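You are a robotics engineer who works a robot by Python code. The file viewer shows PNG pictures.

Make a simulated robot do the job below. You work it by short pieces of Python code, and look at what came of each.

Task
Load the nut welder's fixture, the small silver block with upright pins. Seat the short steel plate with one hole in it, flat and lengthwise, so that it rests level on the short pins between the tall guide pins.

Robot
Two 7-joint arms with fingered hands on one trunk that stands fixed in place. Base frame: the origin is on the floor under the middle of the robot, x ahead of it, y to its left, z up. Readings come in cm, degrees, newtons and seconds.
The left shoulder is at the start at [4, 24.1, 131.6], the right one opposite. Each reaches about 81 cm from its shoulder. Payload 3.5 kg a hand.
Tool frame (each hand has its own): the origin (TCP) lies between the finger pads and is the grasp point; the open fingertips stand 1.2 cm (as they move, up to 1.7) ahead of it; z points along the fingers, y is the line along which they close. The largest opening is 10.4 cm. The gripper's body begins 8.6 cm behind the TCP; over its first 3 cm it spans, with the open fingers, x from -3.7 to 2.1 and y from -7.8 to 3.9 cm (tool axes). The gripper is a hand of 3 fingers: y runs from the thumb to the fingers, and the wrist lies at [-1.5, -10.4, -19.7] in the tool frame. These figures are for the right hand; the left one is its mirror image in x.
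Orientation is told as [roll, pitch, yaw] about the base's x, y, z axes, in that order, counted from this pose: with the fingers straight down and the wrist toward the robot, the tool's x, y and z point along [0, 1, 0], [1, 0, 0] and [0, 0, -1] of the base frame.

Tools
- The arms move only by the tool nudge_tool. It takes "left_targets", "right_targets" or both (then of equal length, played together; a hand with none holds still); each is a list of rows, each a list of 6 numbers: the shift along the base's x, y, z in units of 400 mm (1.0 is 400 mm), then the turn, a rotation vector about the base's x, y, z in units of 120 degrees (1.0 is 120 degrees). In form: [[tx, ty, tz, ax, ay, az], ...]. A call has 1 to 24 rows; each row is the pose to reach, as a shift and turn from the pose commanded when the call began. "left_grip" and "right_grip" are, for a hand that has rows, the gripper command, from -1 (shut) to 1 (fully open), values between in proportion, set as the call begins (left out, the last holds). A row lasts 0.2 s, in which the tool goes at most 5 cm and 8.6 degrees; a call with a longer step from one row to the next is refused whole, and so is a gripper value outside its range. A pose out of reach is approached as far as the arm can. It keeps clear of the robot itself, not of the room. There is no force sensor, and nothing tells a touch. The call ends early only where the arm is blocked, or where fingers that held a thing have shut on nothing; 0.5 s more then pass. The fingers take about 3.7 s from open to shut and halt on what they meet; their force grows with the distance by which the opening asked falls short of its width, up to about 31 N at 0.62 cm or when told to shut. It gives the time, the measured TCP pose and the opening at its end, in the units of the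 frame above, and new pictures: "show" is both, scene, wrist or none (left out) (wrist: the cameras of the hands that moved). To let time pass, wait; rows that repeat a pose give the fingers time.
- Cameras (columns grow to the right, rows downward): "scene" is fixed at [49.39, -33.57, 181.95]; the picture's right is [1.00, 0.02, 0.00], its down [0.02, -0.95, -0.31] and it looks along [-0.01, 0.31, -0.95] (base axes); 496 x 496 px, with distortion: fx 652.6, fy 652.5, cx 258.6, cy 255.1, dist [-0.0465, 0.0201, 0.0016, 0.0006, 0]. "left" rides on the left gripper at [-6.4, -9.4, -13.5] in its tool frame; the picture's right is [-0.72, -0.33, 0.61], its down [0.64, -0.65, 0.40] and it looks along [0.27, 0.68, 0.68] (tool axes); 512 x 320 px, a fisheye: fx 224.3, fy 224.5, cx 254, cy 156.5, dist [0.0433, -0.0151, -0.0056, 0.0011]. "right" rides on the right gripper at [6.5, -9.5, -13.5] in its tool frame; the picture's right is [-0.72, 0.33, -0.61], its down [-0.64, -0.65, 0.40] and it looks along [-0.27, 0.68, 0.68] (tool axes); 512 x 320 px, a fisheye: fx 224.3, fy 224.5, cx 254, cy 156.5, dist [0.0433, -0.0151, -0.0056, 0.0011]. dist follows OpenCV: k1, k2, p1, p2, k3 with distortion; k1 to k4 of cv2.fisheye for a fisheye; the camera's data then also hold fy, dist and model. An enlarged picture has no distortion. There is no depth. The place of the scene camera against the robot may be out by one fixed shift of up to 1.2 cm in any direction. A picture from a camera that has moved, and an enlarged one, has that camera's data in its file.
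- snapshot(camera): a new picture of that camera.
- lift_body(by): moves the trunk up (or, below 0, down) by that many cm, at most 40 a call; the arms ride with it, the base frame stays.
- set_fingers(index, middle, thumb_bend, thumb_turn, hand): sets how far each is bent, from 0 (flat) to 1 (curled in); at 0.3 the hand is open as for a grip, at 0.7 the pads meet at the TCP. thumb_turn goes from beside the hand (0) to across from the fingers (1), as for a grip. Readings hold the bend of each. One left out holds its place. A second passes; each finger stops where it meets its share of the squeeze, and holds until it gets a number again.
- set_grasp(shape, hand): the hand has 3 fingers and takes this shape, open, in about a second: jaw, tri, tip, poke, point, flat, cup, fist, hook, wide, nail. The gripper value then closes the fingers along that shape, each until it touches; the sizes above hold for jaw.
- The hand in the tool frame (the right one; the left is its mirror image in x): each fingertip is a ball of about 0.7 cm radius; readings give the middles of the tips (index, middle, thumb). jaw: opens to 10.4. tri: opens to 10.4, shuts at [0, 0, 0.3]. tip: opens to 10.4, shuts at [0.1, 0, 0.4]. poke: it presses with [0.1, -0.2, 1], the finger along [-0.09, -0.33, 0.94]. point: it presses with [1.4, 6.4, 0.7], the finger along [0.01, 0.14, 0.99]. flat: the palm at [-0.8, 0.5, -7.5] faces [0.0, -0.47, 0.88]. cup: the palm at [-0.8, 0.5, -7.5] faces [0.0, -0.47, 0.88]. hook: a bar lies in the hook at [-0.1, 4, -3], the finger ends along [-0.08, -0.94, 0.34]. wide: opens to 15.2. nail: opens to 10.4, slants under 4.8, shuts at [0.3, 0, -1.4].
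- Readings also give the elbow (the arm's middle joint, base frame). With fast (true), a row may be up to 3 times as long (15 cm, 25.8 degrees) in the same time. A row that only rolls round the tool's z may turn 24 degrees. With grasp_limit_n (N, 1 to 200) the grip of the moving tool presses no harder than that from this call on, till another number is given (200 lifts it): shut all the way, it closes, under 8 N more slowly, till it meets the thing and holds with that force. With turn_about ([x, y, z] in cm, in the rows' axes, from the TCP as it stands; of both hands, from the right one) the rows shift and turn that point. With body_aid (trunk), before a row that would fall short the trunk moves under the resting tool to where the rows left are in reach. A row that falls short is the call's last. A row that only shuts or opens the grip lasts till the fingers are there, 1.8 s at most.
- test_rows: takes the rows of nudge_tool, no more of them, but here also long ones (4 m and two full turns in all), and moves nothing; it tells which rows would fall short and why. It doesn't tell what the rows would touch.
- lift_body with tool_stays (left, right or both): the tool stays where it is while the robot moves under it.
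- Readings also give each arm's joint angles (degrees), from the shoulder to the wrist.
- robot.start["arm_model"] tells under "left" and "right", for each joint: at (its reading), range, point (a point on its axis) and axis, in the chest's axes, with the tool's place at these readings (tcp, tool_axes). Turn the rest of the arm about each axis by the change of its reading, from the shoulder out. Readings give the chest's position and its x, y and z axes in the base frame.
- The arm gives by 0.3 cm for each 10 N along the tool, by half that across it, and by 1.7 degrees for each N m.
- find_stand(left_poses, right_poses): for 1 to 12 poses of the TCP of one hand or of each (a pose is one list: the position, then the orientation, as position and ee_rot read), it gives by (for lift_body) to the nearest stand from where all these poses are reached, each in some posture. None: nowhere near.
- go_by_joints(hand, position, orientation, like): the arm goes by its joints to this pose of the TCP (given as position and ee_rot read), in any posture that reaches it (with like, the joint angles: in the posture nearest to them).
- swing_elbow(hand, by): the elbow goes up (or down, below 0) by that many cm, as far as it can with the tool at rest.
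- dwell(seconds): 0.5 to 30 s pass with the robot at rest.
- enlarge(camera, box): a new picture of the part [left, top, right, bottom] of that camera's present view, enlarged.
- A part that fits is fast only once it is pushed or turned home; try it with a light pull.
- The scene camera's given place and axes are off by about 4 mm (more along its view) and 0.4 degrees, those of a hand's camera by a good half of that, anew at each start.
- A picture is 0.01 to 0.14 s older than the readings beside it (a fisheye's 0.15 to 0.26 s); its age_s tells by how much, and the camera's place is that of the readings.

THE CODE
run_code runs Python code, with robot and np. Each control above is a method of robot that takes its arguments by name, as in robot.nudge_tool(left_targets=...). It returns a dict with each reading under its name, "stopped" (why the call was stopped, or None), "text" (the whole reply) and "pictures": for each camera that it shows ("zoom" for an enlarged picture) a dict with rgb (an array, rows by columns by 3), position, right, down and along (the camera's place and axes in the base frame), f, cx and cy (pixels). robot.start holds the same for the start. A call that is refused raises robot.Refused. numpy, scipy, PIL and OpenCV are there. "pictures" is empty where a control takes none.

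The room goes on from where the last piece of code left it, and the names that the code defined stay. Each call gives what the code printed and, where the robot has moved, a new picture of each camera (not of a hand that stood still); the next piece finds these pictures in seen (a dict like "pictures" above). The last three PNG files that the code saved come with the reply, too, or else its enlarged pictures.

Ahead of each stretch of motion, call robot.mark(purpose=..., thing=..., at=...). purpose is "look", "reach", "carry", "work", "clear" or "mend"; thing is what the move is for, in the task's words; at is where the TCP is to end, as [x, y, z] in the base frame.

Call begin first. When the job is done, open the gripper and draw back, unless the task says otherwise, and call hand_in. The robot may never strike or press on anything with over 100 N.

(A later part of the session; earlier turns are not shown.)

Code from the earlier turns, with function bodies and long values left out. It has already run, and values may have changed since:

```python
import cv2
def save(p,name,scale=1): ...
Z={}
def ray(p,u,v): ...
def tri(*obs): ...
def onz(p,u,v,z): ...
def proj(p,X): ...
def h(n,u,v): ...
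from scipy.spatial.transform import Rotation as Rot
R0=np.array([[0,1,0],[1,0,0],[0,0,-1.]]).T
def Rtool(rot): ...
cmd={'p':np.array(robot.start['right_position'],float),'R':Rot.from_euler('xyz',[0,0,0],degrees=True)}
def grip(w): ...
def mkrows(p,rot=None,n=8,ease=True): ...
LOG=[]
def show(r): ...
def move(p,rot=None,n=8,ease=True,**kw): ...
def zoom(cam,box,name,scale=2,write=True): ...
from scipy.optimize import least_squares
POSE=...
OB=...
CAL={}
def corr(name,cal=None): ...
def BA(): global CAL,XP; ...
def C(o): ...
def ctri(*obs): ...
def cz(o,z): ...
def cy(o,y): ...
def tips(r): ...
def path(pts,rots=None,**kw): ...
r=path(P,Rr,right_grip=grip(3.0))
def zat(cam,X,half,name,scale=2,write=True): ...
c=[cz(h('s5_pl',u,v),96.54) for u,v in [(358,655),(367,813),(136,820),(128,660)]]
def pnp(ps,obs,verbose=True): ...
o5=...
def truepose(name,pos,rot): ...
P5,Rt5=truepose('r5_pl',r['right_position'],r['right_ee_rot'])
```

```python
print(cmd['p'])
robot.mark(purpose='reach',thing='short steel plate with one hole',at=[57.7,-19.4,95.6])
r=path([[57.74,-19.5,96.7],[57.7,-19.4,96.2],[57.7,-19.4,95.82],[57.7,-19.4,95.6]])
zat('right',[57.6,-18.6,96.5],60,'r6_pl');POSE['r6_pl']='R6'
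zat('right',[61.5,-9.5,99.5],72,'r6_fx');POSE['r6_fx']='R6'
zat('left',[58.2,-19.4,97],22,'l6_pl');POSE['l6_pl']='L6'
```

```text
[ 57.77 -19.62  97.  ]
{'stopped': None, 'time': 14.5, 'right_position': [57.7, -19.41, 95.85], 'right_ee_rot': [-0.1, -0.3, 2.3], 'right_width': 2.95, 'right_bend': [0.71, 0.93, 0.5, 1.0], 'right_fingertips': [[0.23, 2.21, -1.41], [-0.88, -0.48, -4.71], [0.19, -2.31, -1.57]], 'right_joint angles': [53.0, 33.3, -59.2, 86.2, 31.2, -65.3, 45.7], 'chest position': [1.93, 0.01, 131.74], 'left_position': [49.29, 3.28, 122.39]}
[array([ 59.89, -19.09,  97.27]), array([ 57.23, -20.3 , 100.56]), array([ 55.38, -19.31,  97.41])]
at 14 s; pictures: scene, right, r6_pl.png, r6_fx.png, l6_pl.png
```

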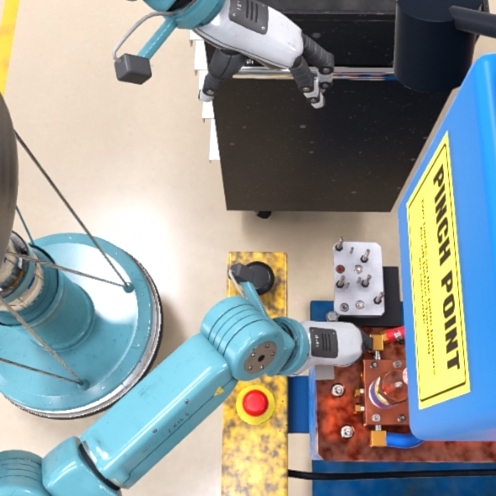

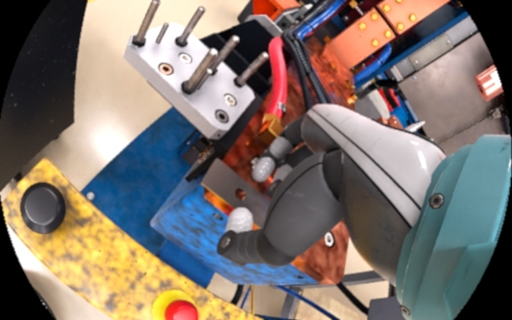

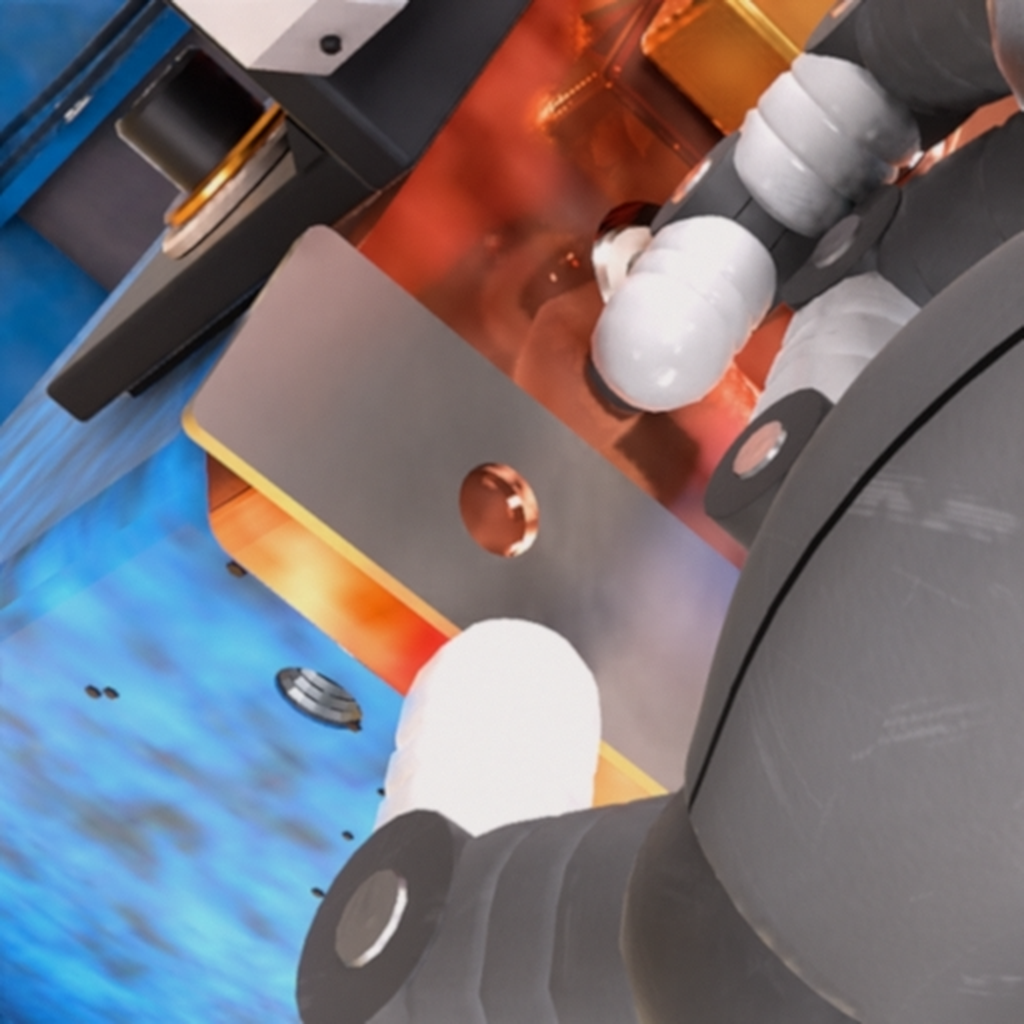

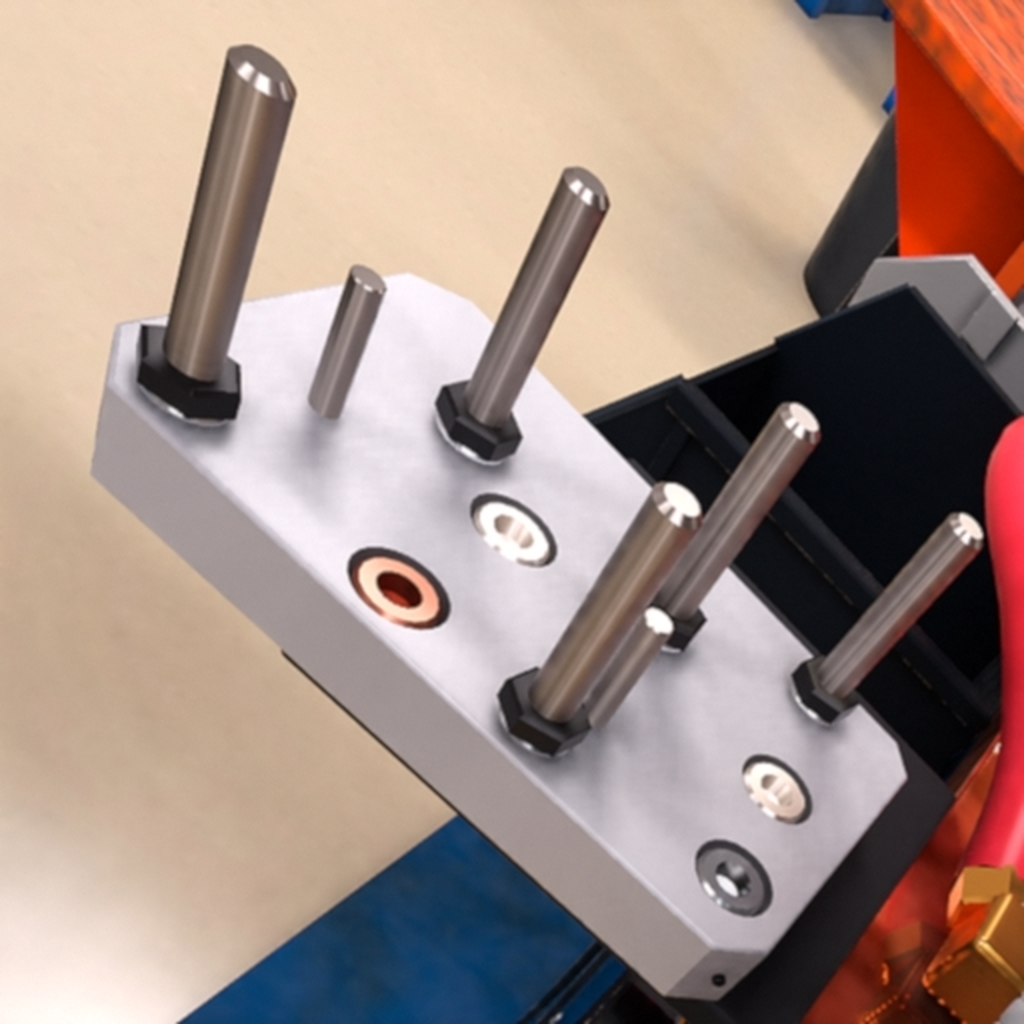

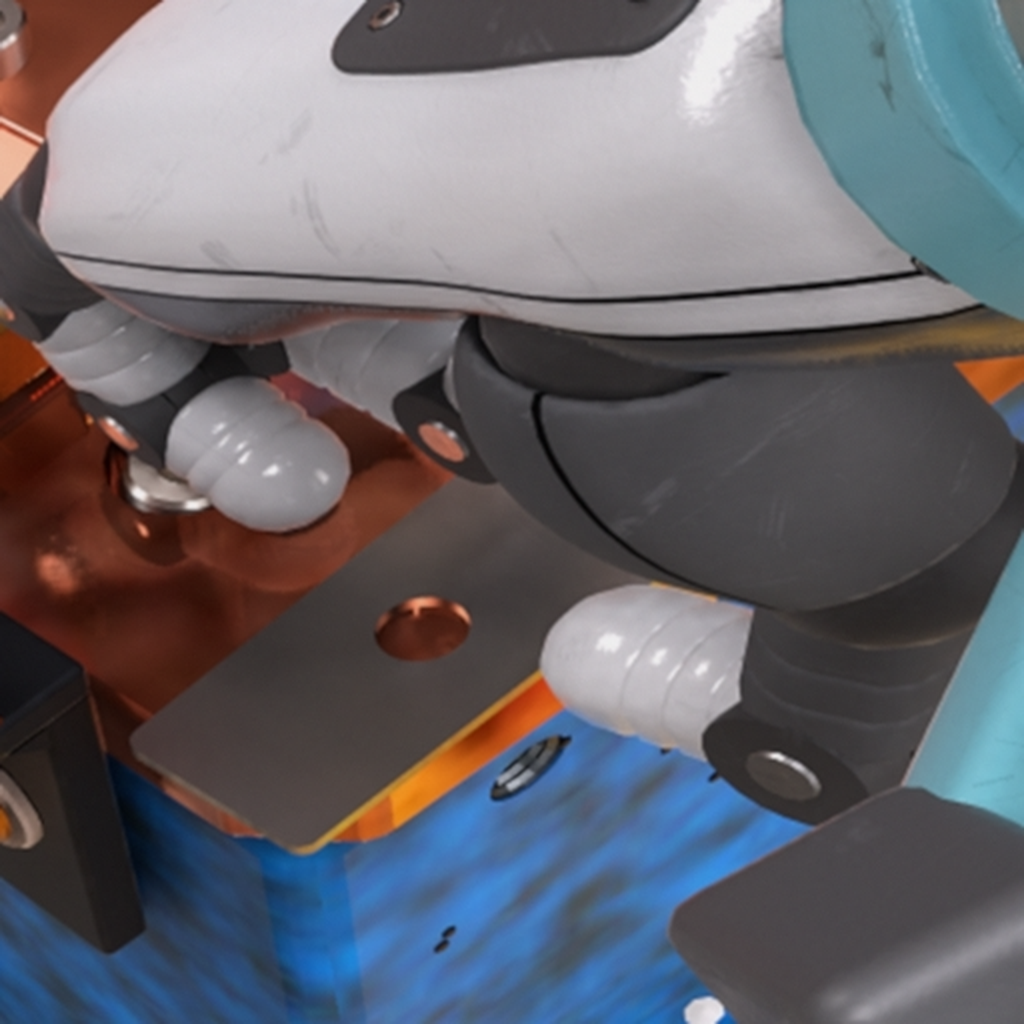

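```python
robot.mark(purpose='reach',thing='short steel plate with one hole',at=[57.7,-19.45,95.72])
r=path([[57.7,-19.45,95.72]],right_grip=-1,grasp_limit_n=5)
print(r['text'])
zat('right',[57.6,-18.6,96.5],60,'r7_pl');POSE['r7_pl']='R7'
zat('left',[58.2,-19.4,97],22,'l7_pl');POSE['l7_pl']='L7'
```

```text
{'stopped': None, 'time': 15.1, 'right_position': [57.78, -19.6, 95.82], 'right_ee_rot': [0.0, -0.3, 2.3], 'right_width': 2.13, 'right_bend': [0.72, 0.93, 0.5, 1.0], 'right_fingertips': [[0.27, 1.68, -1.4], [-0.88, -0.48, -4.71], [0.22, -1.88, -1.37]], 'right_joint angles': [53.1, 33.4, -59.1, 86.3, 31.4, -65.3, 45.6], 'chest position': [1.94, 0.02, 131.74], 'left_position': [49.3, 3.29, 122.38]}
[array([ 59.44, -19.26,  97.23]), array([ 57.31, -20.5 , 100.53]), array([ 55.89, -19.46,  97.18])]
time: 15.1
left_position: [49.3, 3.29, 122.38]
left_ee_rot: [0.0, 0.0, 0.0]
left_width: 10.36
left_shape: jaw
left_bend: [0.3, 0.3, 0.3, 0.97]
left_fingertips: [[-0.63, 5.79, 0.32], [1.04, 5.85, 0.42], [0.04, -5.9, 0.18]]
left_joint angles: [79.0, 10.1, -52.4, 101.9, 39.8, -115.2, 62.1]
left_elbow: [33.7, 26.93, 126.0]
right_position: [57.78, -19.6, 95.82]
right_ee_rot: [0.0, -0.3, 2.3]
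right_width: 2.13
right_shape: nail
right_bend: [0.72, 0.93, 0.5, 1.0]
right_fingertips: [[0.27, 1.68, -1.4], [-0.88, -0.48, -4.71], [0.22, -1.88, -1.37]]
right_joint angles: [53.1, 33.4, -59.1, 86.3, 31.4, -65.3, 45.6]
right_elbow: [25.26, -38.56, 115.55]
right joints allow a turn about the tool's z of: [100.0, -80.0]
trunk travel left (down, up): [-41.1, 34.3]
chest position: [1.94, 0.02, 131.74]
chest axes: [[0.9984, 0.0, -0.0557], [0.0, 1.0, -0.0001], [0.0557, 0.0001, 0.9984]]
at 15 s; pictures: scene, right, r7_pl.png, l7_pl.png
```

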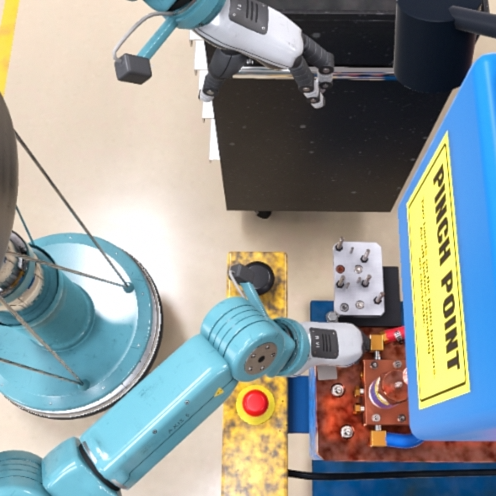

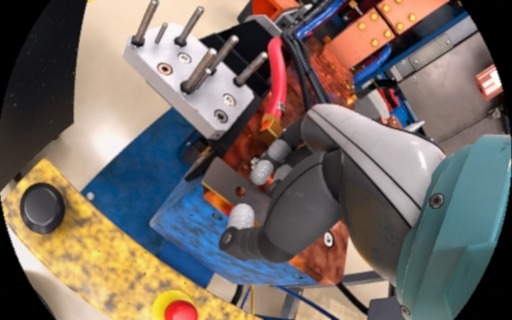

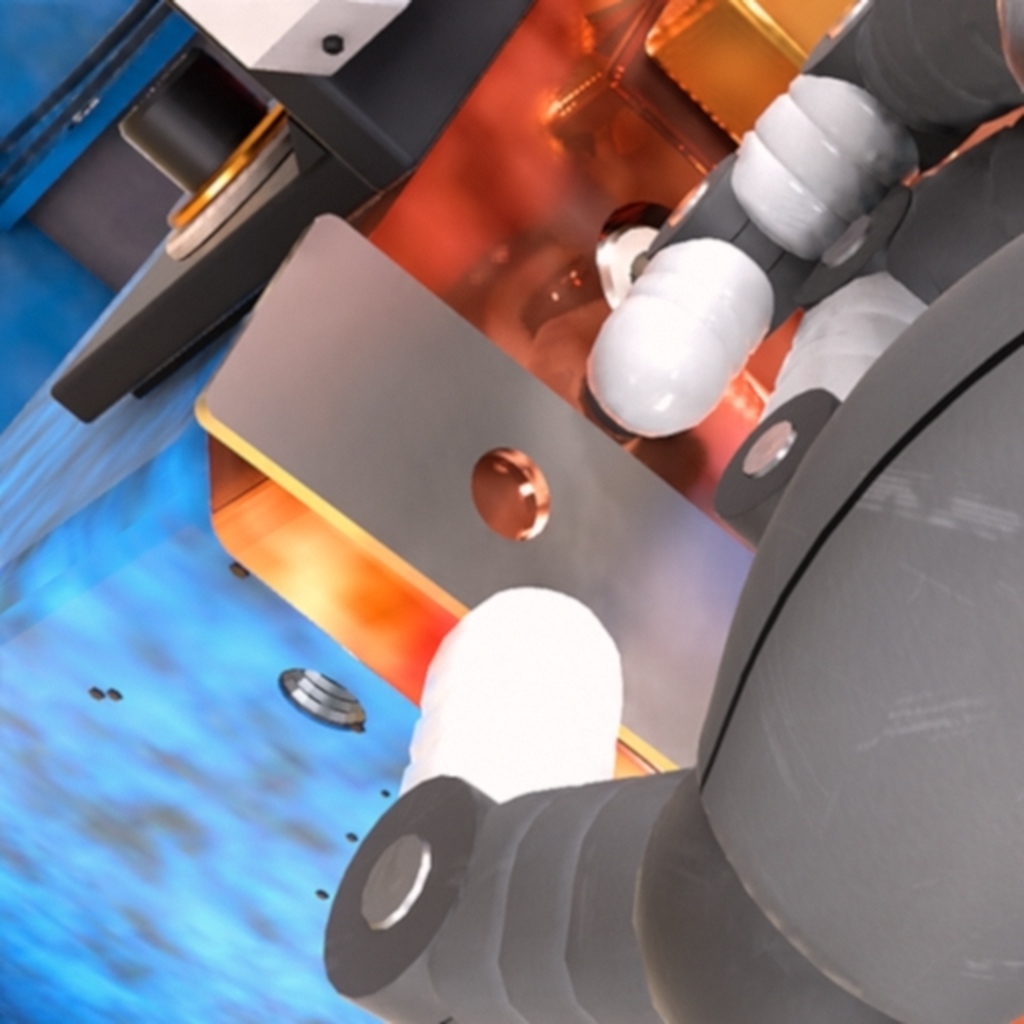

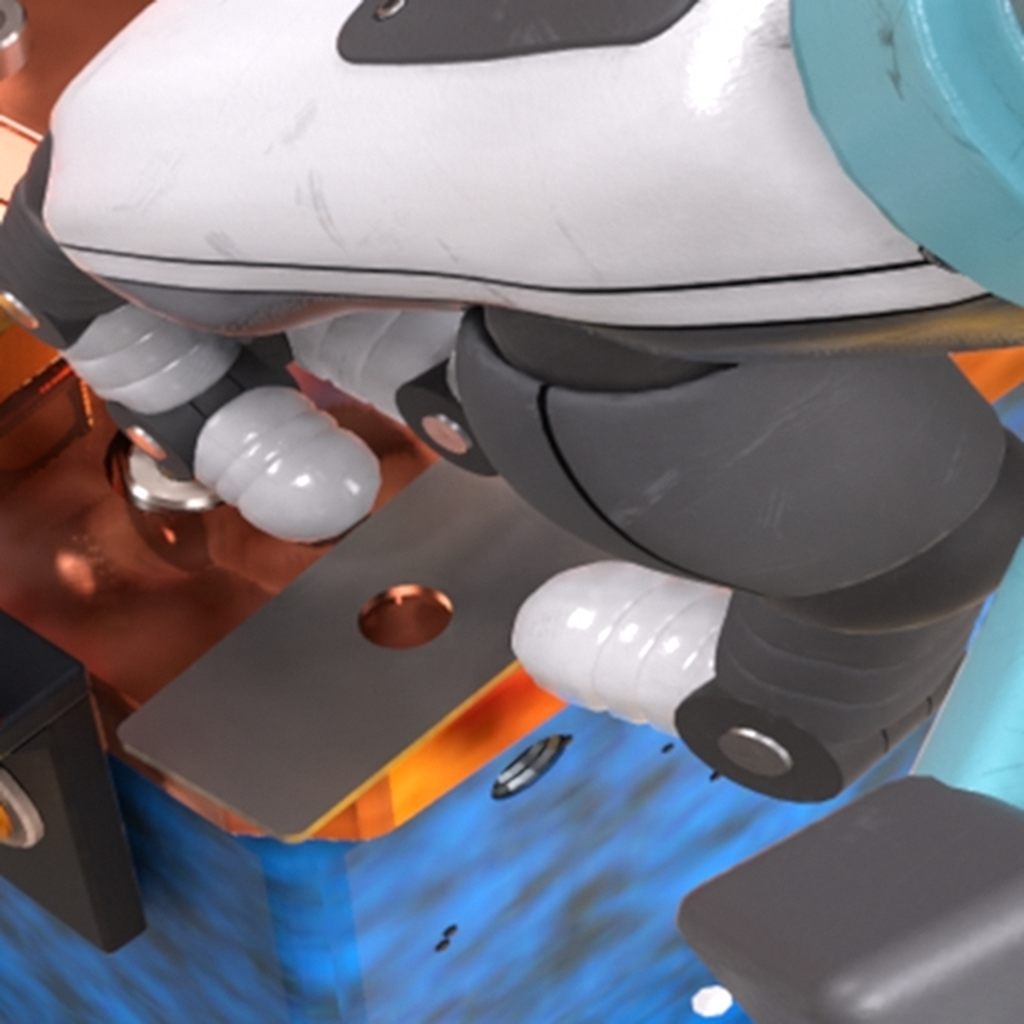

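```python
s=robot.snapshot(camera='right');print(s['text'])
zat('right',[57.8,-19.3,96.7],30,'r7_b');POSE['r7_b']='R7'
zat('left',[57.8,-19.3,96.7],14,'l7_b');POSE['l7_b']='L7'
```

```text
taken
at 15 s; pictures: r7_b.png, l7_b.png
```

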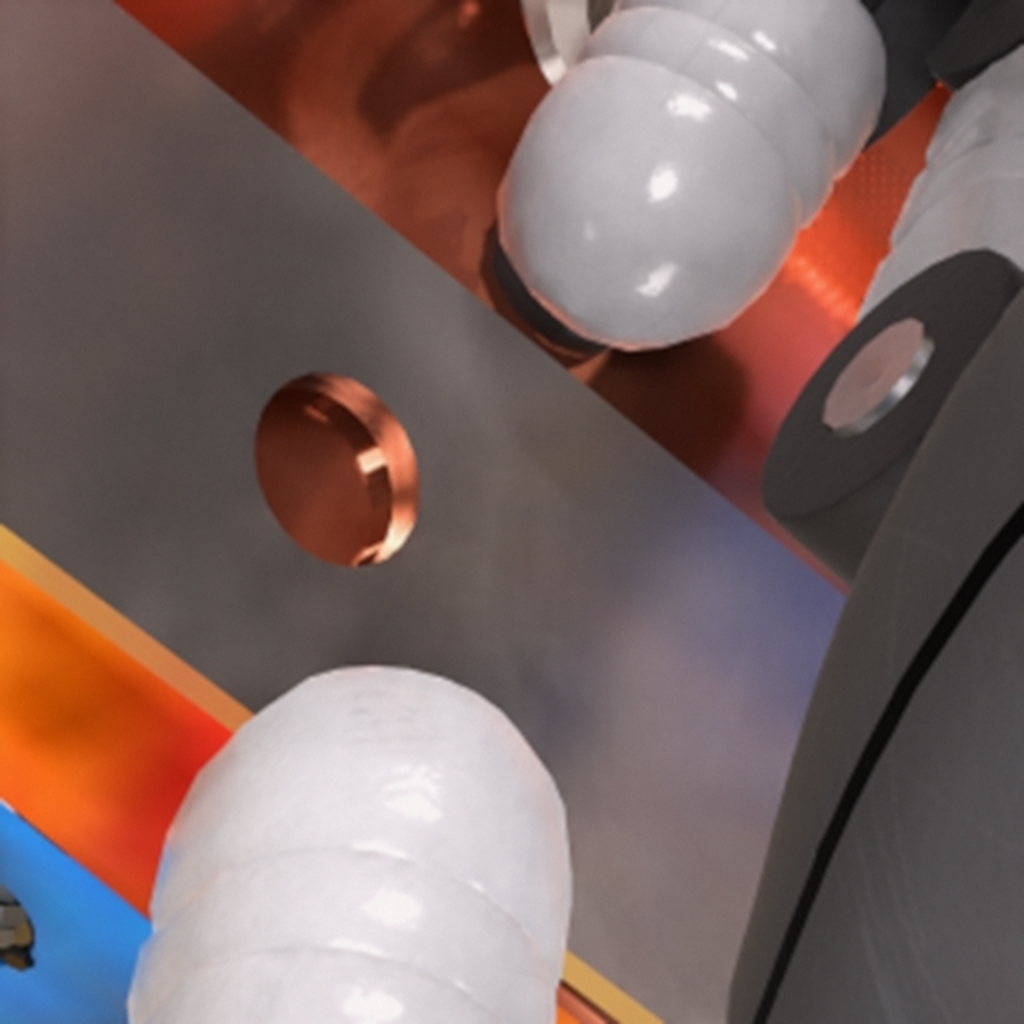

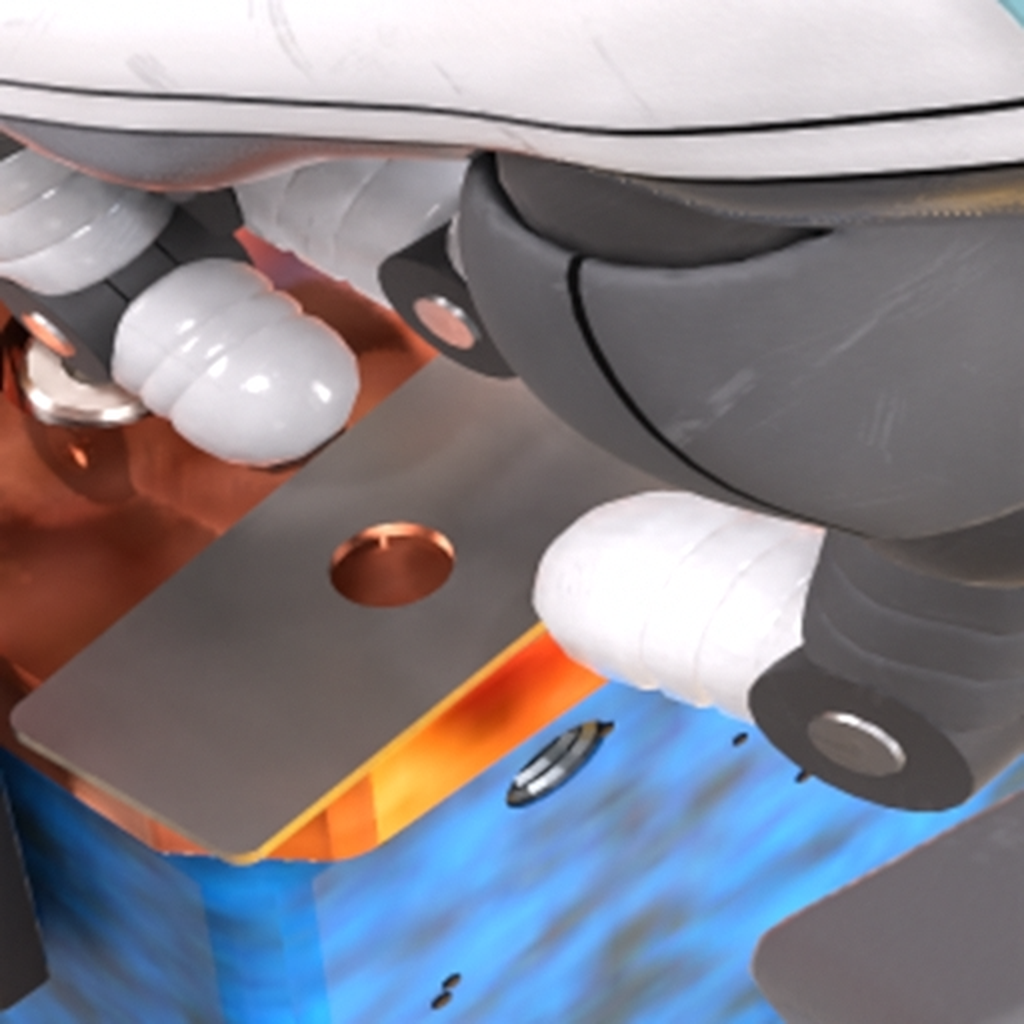

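```python
zat('right',[61.5,-9.5,99.5],72,'r7_fx');POSE['r7_fx']='R7'
zat('scene',[60.5,-19.4,96.5],41,'s7_pl');POSE['s7_pl']='S'
o6=[('T1',h('r6_fx',262,60)),('T2',h('r6_fx',587,179)),('T3',h('r6_fx',681,498)),('T4',h('r6_fx',802,417)),('T5',h('r6_fx',967,526)),('S1',h('r6_fx',368,277)),('S2',h('r6_fx',659,620)),
('red',h('r6_fx',399,588)),('b1',h('r6_fx',514,530)),('b2',h('r6_fx',777,789)),('b3',h('r6_fx',734,878)),('dot',h('r6_fx',718,979)),('d8',h('r6_pl',318,892))]
pnp('R6',o6)
def track(o,new,w=14,sr=14,X=None):
    n,u,v=o
    a=cv2.cvtColor(Z[n]['rgb'],cv2.COLOR_RGB2GRAY).astype(np.float32);b=cv2.cvtColor(Z[new]['rgb'],cv2.COLOR_RGB2GRAY).astype(np.float32)
    T=cv2.getRectSubPix(a,(2*w+1,2*w+1),(u,v))
    u2,v2=(u,v) if X is None else proj(corr(new),X)
    I=cv2.getRectSubPix(b,(2*(w+sr)+1,)*2,(float(u2),float(v2)))
    m=cv2.matchTemplate(cv2.resize(I,None,fx=4,fy=4,interpolation=cv2.INTER_CUBIC),cv2.resize(T,None,fx=4,fy=4,interpolation=cv2.INTER_CUBIC),cv2.TM_CCOEFF_NORMED)
    _,mx,_,l=cv2.minMaxLoc(m)
    return (new,u2+l[0]/4-sr,v2+l[1]/4-sr)
o7=[(k,track(o,o[0].replace('6','7'))) for k,o in o6[:-1]]+[('d8',h('r7_pl',322,894))]
pnp('R7',o7)
for n,rr in (('r6_pl',LOG[-2]),('r7_pl',LOG[-1])):
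    P,Rt=truepose(n,rr['right_position'],rr['right_ee_rot'])
    print(P,Rot.from_matrix(Rt@R0.T).as_euler('xyz',degrees=True),[P+Rt@np.array(t) for t in rr['right_fingertips']])
print('nail lower edge',[cz(h('r7_b',u,v),96.36) for u,v in [(492,272),(530,322),(570,350)]],[cz(h('l7_b',u,v),96.36) for u,v in [(298,464),(340,437)]])
print('far edge',[cz(h('r7_b',u,v),96.55) for u,v in [(112,0),(500,314),(845,596)]],[cz(h('l7_b',u,v),96.55) for u,v in [(200,549),(433,360)]])
print('near edge',[cz(h('r7_b',u,v),96.55) for u,v in [(0,523),(252,713),(567,951)]])
```

```text
R6 [-0.07 -0.08  0.21  0.27  0.25 -0.64] res [2.58 2.41 0.97 1.35 2.6  1.99 1.14 2.11 1.14 2.34 2.73 2.98 5.38]
R7 [-0.17 -0.06  0.21  0.39  0.39 -0.56] res [2.5  2.43 1.15 1.37 2.6  2.11 1.05 2.17 1.07 2.33 2.84 3.13 5.44]
[ 57.97 -19.4   95.78] [-0.61 -0.48  2.8 ] [array([ 60.16, -19.04,  97.21]), array([ 57.49, -20.25, 100.5 ]), array([ 55.64, -19.3 ,  97.33])]
[ 58.05 -19.53  95.72] [-0.52 -0.68  2.76] [array([ 59.7 , -19.17,  97.14]), array([ 57.56, -20.39, 100.43]), array([ 56.15, -19.39,  97.07])]
nail lower edge [array([ 59.52, -18.9 ,  96.36]), array([ 59.44, -19.2 ,  96.36]), array([ 59.49, -19.46,  96.36])] [array([ 59.21, -18.93,  96.36]), array([ 59.17, -19.32,  96.36])]
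far edge [array([ 59.  , -16.56,  96.55]), array([ 59.19, -18.96,  96.55]), array([ 59.36, -21.28,  96.55])] [array([ 59.02, -17.77,  96.55]), array([ 59.14, -20.23,  96.55])]
near edge [array([ 56.52, -17.42,  96.55]), array([ 56.62, -18.8 ,  96.55]), array([ 56.75, -20.64,  96.55])]
at 15 s; pictures: r7_fx.png, s7_pl.png
```

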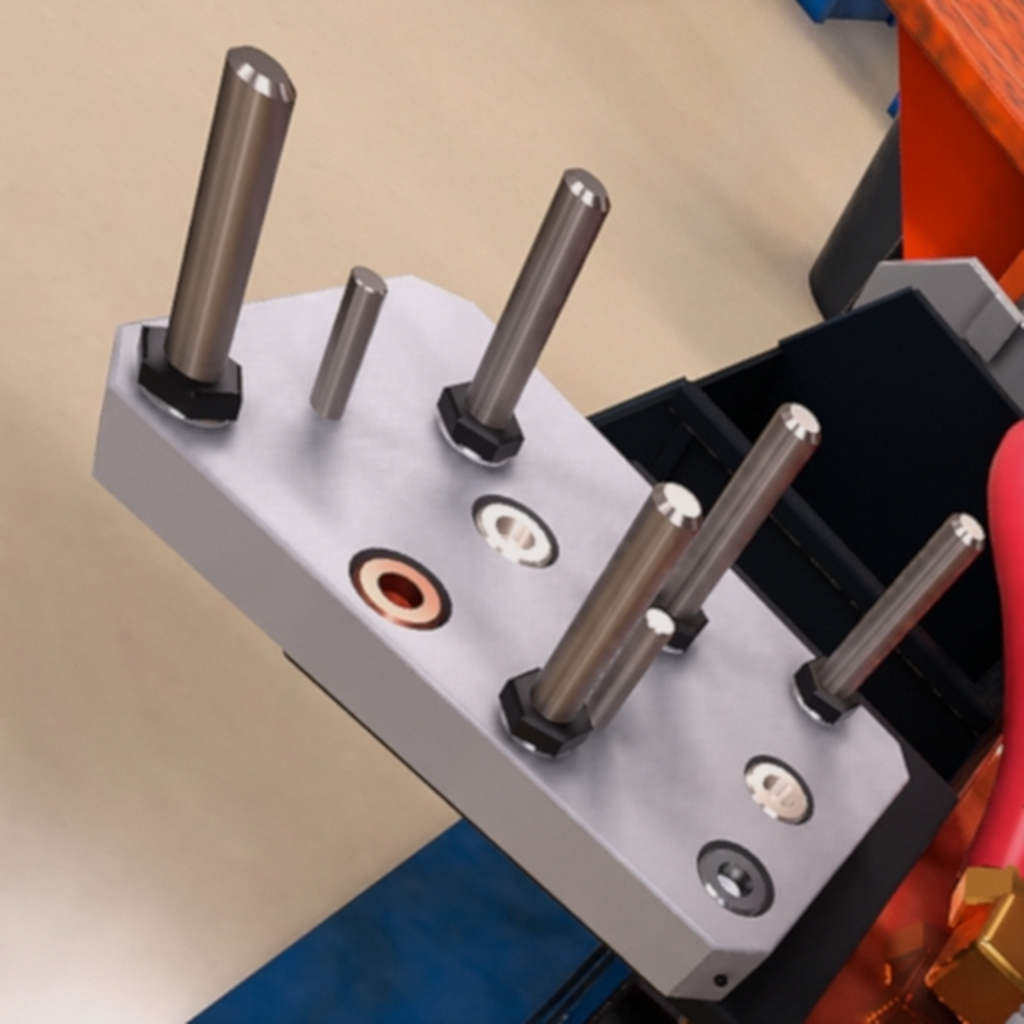

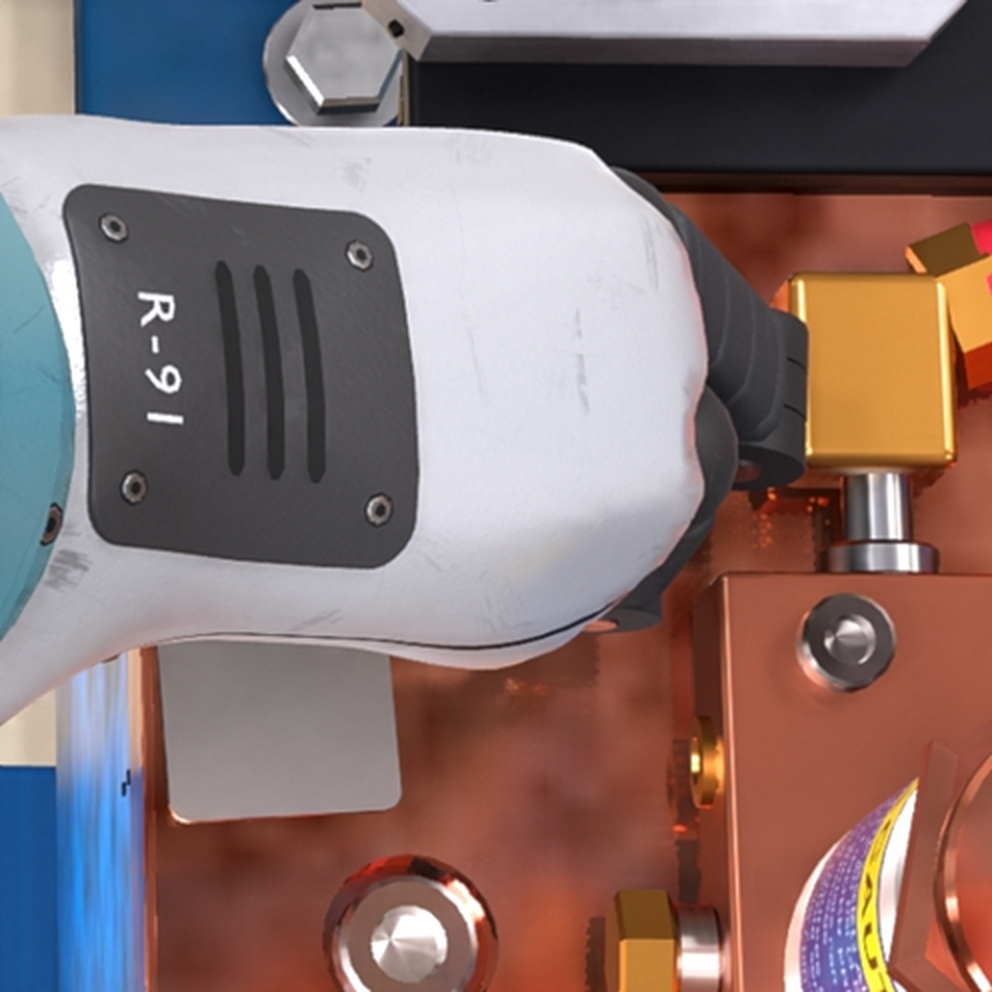

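```python
o6[-1]=('d9',o6[-1][1]);o7[-1]=('d9',o7[-1][1]);pnp('R6',o6);pnp('R7',o7)
for n,rr in (('r6_pl',LOG[-2]),('r7_pl',LOG[-1])):
    P,Rt=truepose(n,rr['right_position'],rr['right_ee_rot'])
    print(P,Rot.from_matrix(Rt@R0.T).as_euler('xyz',degrees=True),[P+Rt@np.array(t) for t in rr['right_fingertips']])
print('nail lower edge',[cz(h('r7_b',u,v),96.36) for u,v in [(492,272),(530,322),(570,350)]],[cz(h('l7_b',u,v),96.36) for u,v in [(298,464),(340,437)]])
print('far edge',[cz(h('r7_b',u,v),96.55) for u,v in [(112,0),(500,314),(845,596)]],[cz(h('l7_b',u,v),96.55) for u,v in [(200,549),(433,360)]],[cz(h('s7_pl',u,v),96.55) for u,v in [(388,656),(402,790)]])
print('near edge',[cz(h('r7_b',u,v),96.55) for u,v in [(0,523),(252,713),(567,951)]])
```

```text
R6 [-0.11 -0.15  0.16 -0.17  0.04  0.  ] res [0.69 0.71 0.38 0.3  0.7  0.69 0.09 0.23 0.67 0.38 0.58 0.3  0.25]
R7 [-0.21 -0.13  0.16 -0.05  0.19  0.08] res [0.67 0.73 0.49 0.31 0.68 0.73 0.12 0.28 0.63 0.25 0.65 0.26 0.17]
[ 57.83 -19.32  95.73] [-0.18 -0.2   2.18] [array([ 60.03, -19.  ,  97.14]), array([ 57.37, -20.2 , 100.44]), array([ 55.51, -19.21,  97.29])]
[ 57.91 -19.46  95.66] [-0.09 -0.4   2.14] [array([ 59.57, -19.12,  97.08]), array([ 57.43, -20.35, 100.37]), array([ 56.01, -19.3 ,  97.02])]
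nail lower edge [array([ 59.33, -18.82,  96.36]), array([ 59.26, -19.12,  96.36]), array([ 59.29, -19.37,  96.36])] [array([ 59.21, -18.93,  96.36]), array([ 59.17, -19.32,  96.36])]
far edge [array([ 58.86, -16.49,  96.55]), array([ 59.01, -18.88,  96.55]), array([ 59.13, -21.18,  96.55])] [array([ 59.02, -17.77,  96.55]), array([ 59.14, -20.23,  96.55])] [array([ 59.24, -21.29,  96.55]), array([ 59.36, -22.74,  96.55])]
near edge [array([ 56.38, -17.32,  96.55]), array([ 56.46, -18.7 ,  96.55]), array([ 56.56, -20.52,  96.55])]
at 15 s; pictures: none, as the robot has not moved
```

```python
robot.mark(purpose='carry',thing='short steel plate with one hole',at=[61.4,-8.75,99.7])
r=path([[57.7,-19.45,96.1],[57.7,-19.45,96.7]])
zat('right',[57.6,-18.6,97.3],60,'r8_pl');POSE['r8_pl']='R8'
zat('left',[58.2,-19.4,97.6],22,'l8_pl');POSE['l8_pl']='L8'
zat('scene',[60.5,-19.4,96.5],41,'s8_pl');POSE['s8_pl']='S'
```

```text
{'stopped': None, 'time': 16.1, 'right_position': [57.71, -19.54, 96.79], 'right_ee_rot': [-0.1, -0.2, 2.3], 'right_width': 1.9, 'right_bend': [0.72, 0.98, 0.5, 1.0], 'right_fingertips': [[0.26, 1.69, -1.31], [-0.85, -0.41, -5.42], [0.37, -1.89, -1.5]], 'right_joint angles': [53.6, 33.8, -58.7, 87.4, 32.0, -66.7, 45.4], 'chest position': [1.96, 0.01, 131.73], 'left_position': [49.32, 3.28, 122.38]}
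[array([ 59.38, -19.21,  98.11]), array([ 57.32, -20.4 , 102.21]), array([ 55.8 , -19.24,  98.28])]
at 16 s; pictures: scene, right, r8_pl.png, l8_pl.png, s8_pl.png
```

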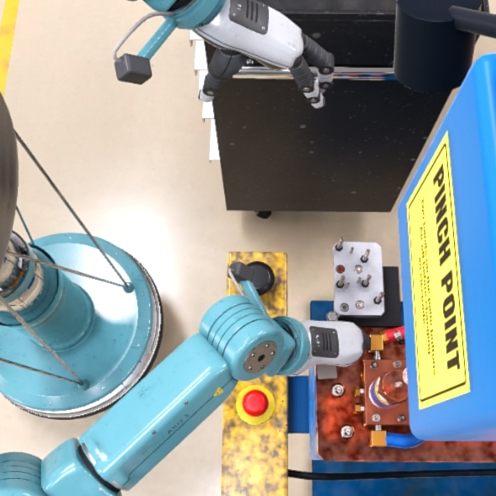

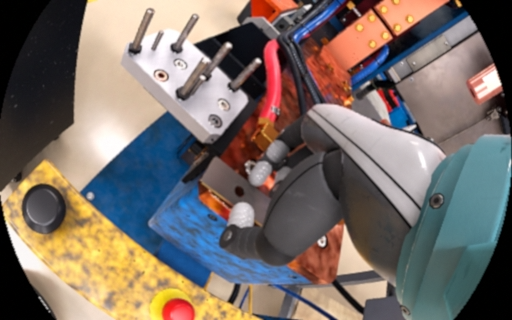

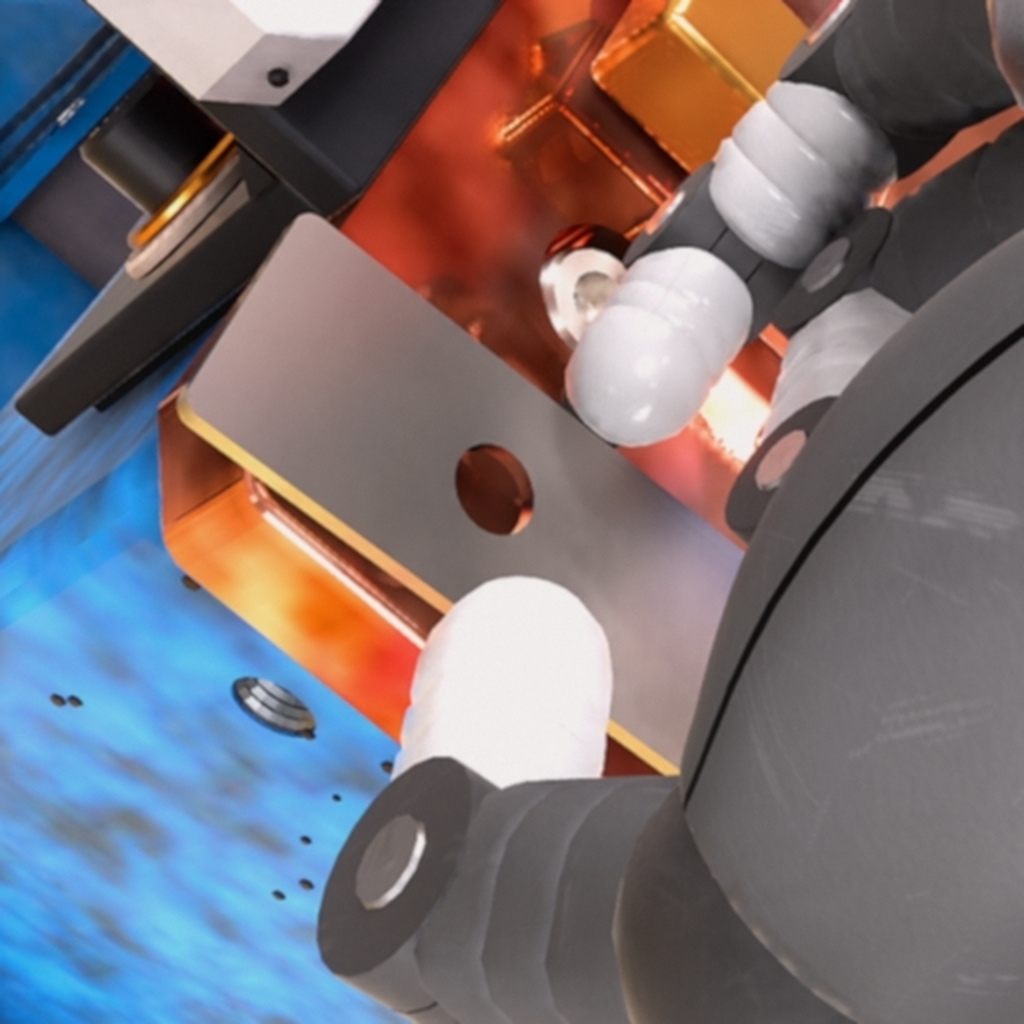

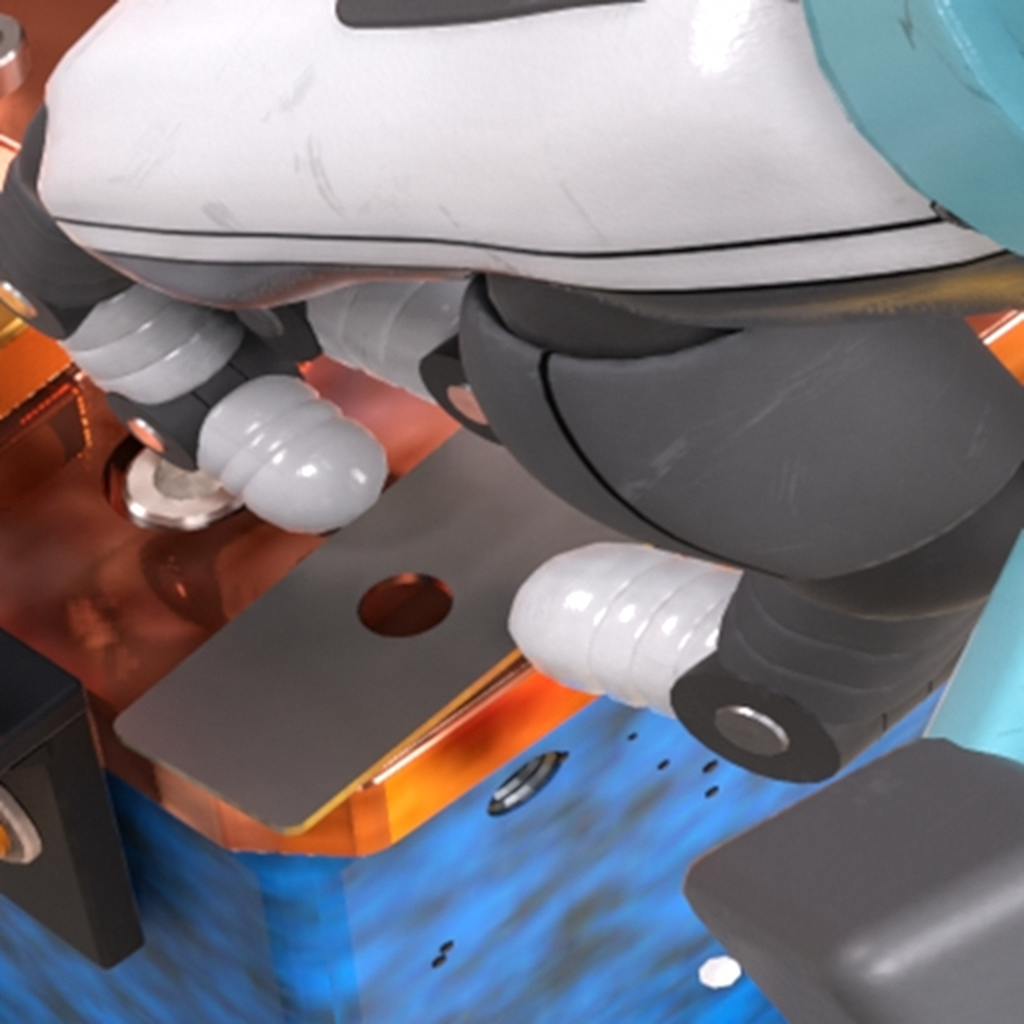

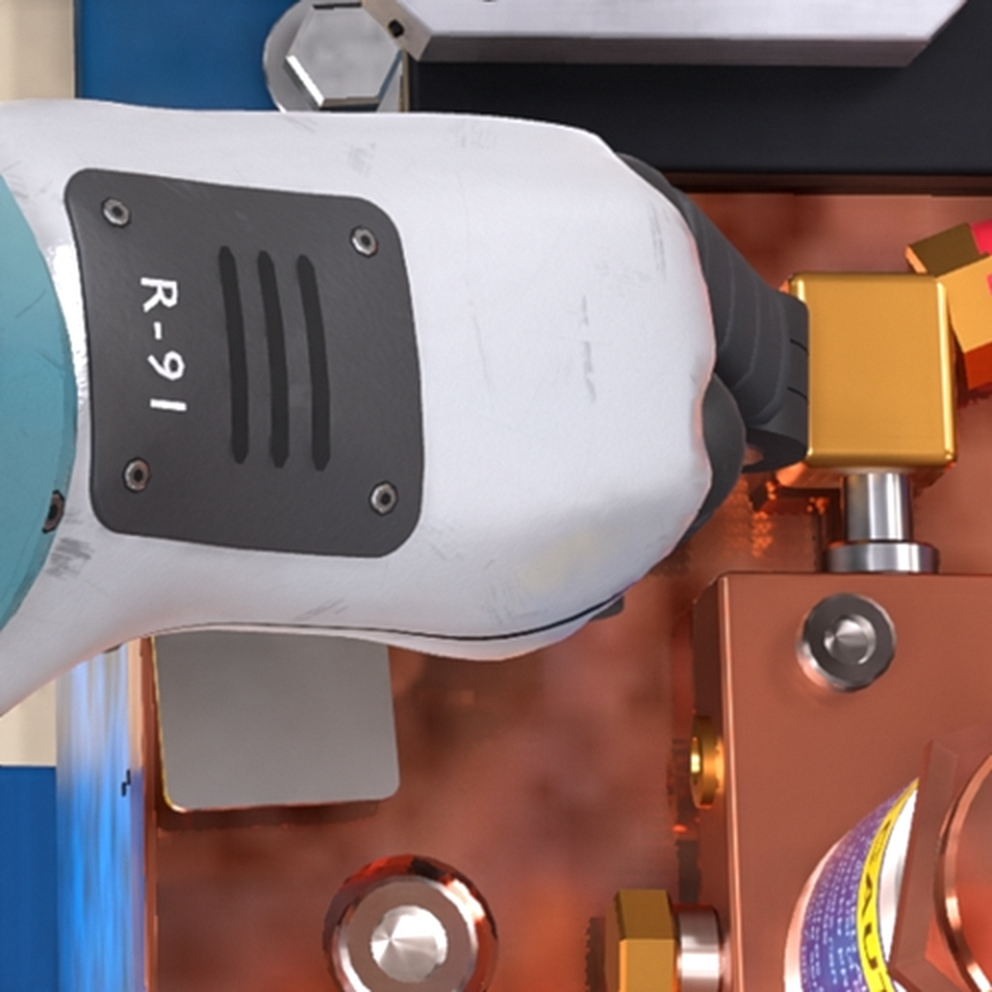

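```python
zat('right',[61.5,-9.5,99.5],72,'r8_fx',write=False);POSE['r8_fx']='R8'
o8=[(k,track(o,'r8_fx',X=XP[k],sr=16)) for k,o in o5[:12]]+[('d8',h('r8_pl',306,884)),('d9',h('r8_pl',279,895))]
pnp('R8',o8)
PW,PL,HO=2.52,7.44,0.8
def fitplate(edges,holes,x0,prior=None):
    def res(x):
        c=x[:3];Rm=Rot.from_euler('xyz',x[3:],degrees=True).as_matrix();r=[]
        E={'far':([PW/2,-1,0],[PW/2,1,0]),'near':([-PW/2,-1,0],[-PW/2,1,0]),'left':([-1,PL/2,0],[1,PL/2,0]),'right':([-1,-PL/2,0],[1,-PL/2,0])}
        for e,o in edges:
            q=corr(o[0]);a,b=[proj(q,c+Rm@np.array(t)) for t in E[e]];d=(b-a)/np.linalg.norm(b-a);w=np.array(o[1:])-a
            r.append(d[0]*w[1]-d[1]*w[0])
        for o in holes: r+=list(proj(corr(o[0]),c+Rm@np.array([0,HO,0]))-o[1:])
        r+=list((x-np.array(x0))/(np.array([3,3,3,20,20,20]) if prior is None else prior))
        return np.array(r)
    s=least_squares(res,np.array(x0,float));print('plate',s.x,'sd',np.sqrt(np.diag(np.linalg.inv(s.jac.T@s.jac))),'res',s.fun[:-6]);return s.x
e8=[('far',h('r8_pl',340,232)),('far',h('r8_pl',560,403)),('far',h('r8_pl',742,548)),('near',h('r8_pl',200,417)),('near',h('r8_pl',450,601)),('near',h('r8_pl',612,721)),('near',h('r8_pl',676,768)),
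('left',h('r8_pl',195,381)),('left',h('r8_pl',290,228)),
('far',h('l8_pl',135,706)),('far',h('l8_pl',458,431)),('left',h('l8_pl',128,741)),('left',h('l8_pl',275,825)),('near',h('l8_pl',305,820)),('near',h('l8_pl',515,648)),
('far',h('s8_pl',388,648)),('far',h('s8_pl',400,780)),('right',h('s8_pl',190,809)),('right',h('s8_pl',380,799)),('near',h('s8_pl',157,640)),('near',h('s8_pl',168,790))]
x8=fitplate(e8,[h('r8_pl',494,489),h('l8_pl',405,604)],[57.7,-19.3,97.5,0,0,3])
P8,Rt8=truepose('r8_pl',r['right_position'],r['right_ee_rot']);print(P8,Rot.from_matrix(Rt8@R0.T).as_euler('xyz',degrees=True),x8[:3]-P8,x8[:3]-cmd['p'],cmd['R'].as_euler('xyz',degrees=True))
```

```text
R8 [-0.03 -0.13  0.24 -0.21 -0.08  0.02] res [1.26 0.43 2.55 0.63 0.97 0.49 0.98 0.58 0.71 0.35 0.17 0.86 0.21 0.33]
plate [ 57.75 -19.31  97.32  -0.48   0.82   3.96] sd [0.01 0.01 0.02 0.5  0.49 0.26] res [ 0.13  1.22  0.74  0.68  0.12 -0.56 -0.66  0.71  0.6  -1.89 -1.1  -0.62 -1.14  0.48  0.31 -0.24 -0.36 -0.36 -0.2   1.23  0.49  0.05 -0.62 -0.24
  0.07]
[ 57.89 -19.51  96.63] [-0.11 -0.    2.19] [-0.14  0.2   0.7 ] [0.05 0.14 0.62] [0.   0.   2.48]
at 16 s; pictures: 134_zoom.png
```

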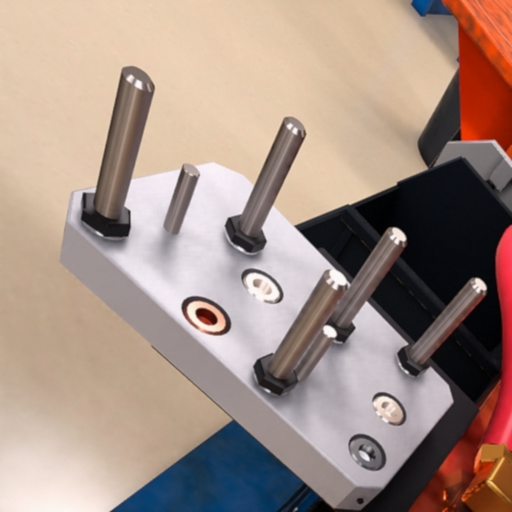

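```python
from math import comb
def bez(cp,n):
    cp=np.array(cp,float);m=len(cp)-1;out=[]
    for i in range(1,n+1):
        s=i/n;s=s*s*(3-2*s)
        out.append(sum(comb(m,k)*s**k*(1-s)**(m-k)*cp[k] for k in range(m+1)))
    return np.array(out)
B=bez([[57.7,-19.45,96.7,2.48],[57.7,-19.45,103.0,2.48],[58.5,-18,105,0.5],[61.36,-8.8,104.0,-1.5],[61.36,-8.8,102.3,-1.5]],14)
print(B)
assert all(b[2]>102.2 for b in B if b[1]>-16)
robot.mark(purpose='carry',thing='short steel plate with one hole',at=[61.36,-8.8,99.75])
r=path([b[:3] for b in B],[[0,0,b[3]] for b in B])
zat('right',[61.4,-8.0,101.0],70,'r9_pl');POSE['r9_pl']='R9'
zat('left',[61.4,-8.5,101.0],34,'l9_pl');POSE['l9_pl']='L9'
zat('scene',[62,-9,100.5],44,'s9_pl');POSE['s9_pl']='S'
for n in ('r9_pl','l9_pl','s9_pl'): print(n,{k:((proj(corr(n),XP[k])+.5)*2-.5).round(0).tolist() for k in ('T1','T2','T3','T4','T5','S1','S2','S3','red','b1','b2','b3')})
```

```text
[[ 57.7  -19.45  97.06   2.48]
 [ 57.72 -19.42  98.02   2.44]
 [ 57.77 -19.29  99.32   2.33]
 [ 57.92 -18.95 100.72   2.07]
 [ 58.19 -18.25 101.99   1.66]
 [ 58.6  -17.12 102.96   1.12]
 [ 59.14 -15.58 103.56   0.49]
 [ 59.75 -13.78 103.79  -0.13]
 [ 60.34 -11.98 103.7   -0.68]
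 [ 60.83 -10.48 103.41  -1.09]
 [ 61.15  -9.46 103.03  -1.35]
 [ 61.31  -8.96 102.66  -1.46]
 [ 61.36  -8.81 102.4   -1.5 ]
 [ 61.36  -8.8  102.3   -1.5 ]]
{'stopped': None, 'time': 19.2, 'right_position': [61.5, -8.87, 102.25], 'right_ee_rot': [0.0, -0.1, -1.5], 'right_width': 1.9, 'right_bend': [0.72, 0.99, 0.5, 1.0], 'right_fingertips': [[0.26, 1.69, -1.31], [-0.87, -0.46, -5.59], [0.37, -1.89, -1.5]], 'right_joint angles': [64.8, 14.6, -61.0, 73.5, 28.7, -76.3, 51.2], 'chest position': [1.95, 0.01, 131.73], 'left_position': [49.31, 3.27, 122.38]}
[array([ 63.19,  -8.65, 103.56]), array([ 61.01,  -9.73, 107.84]), array([ 59.62,  -8.45, 103.75])]
r9_pl {'T1': [327.0, 438.0], 'T2': [561.0, 301.0], 'T3': [690.0, 699.0], 'T4': [761.0, 460.0], 'T5': [905.0, 465.0], 'S1': [359.0, 412.0], 'S2': [638.0, 674.0], 'S3': [633.0, 545.0], 'red': [387.0, 651.0], 'b1': [463.0, 499.0], 'b2': [718.0, 680.0], 'b3': [696.0, 826.0]}
l9_pl {'T1': [329.0, 698.0], 'T2': [276.0, 477.0], 'T3': [661.0, 440.0], 'T4': [480.0, 311.0], 'T5': [544.0, 142.0], 'S1': [337.0, 658.0], 'S2': [666.0, 455.0], 'S3': [546.0, 432.0], 'red': [582.0, 669.0], 'b1': [468.0, 569.0], 'b2': [754.0, 342.0], 'b3': [889.0, 402.0]}
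s9_pl {'T1': [314.0, 155.0], 'T2': [609.0, 290.0], 'T3': [325.0, 586.0], 'T4': [621.0, 577.0], 'T5': [767.0, 774.0], 'S1': [433.0, 260.0], 'S2': [386.0, 660.0], 'S3': [513.0, 599.0], 'red': [295.0, 497.0], 'b1': [498.0, 498.0], 'b2': [516.0, 897.0], 'b3': [341.0, 928.0]}
at 19 s; pictures: scene, right, r9_pl.png, l9_pl.png, s9_pl.png
```

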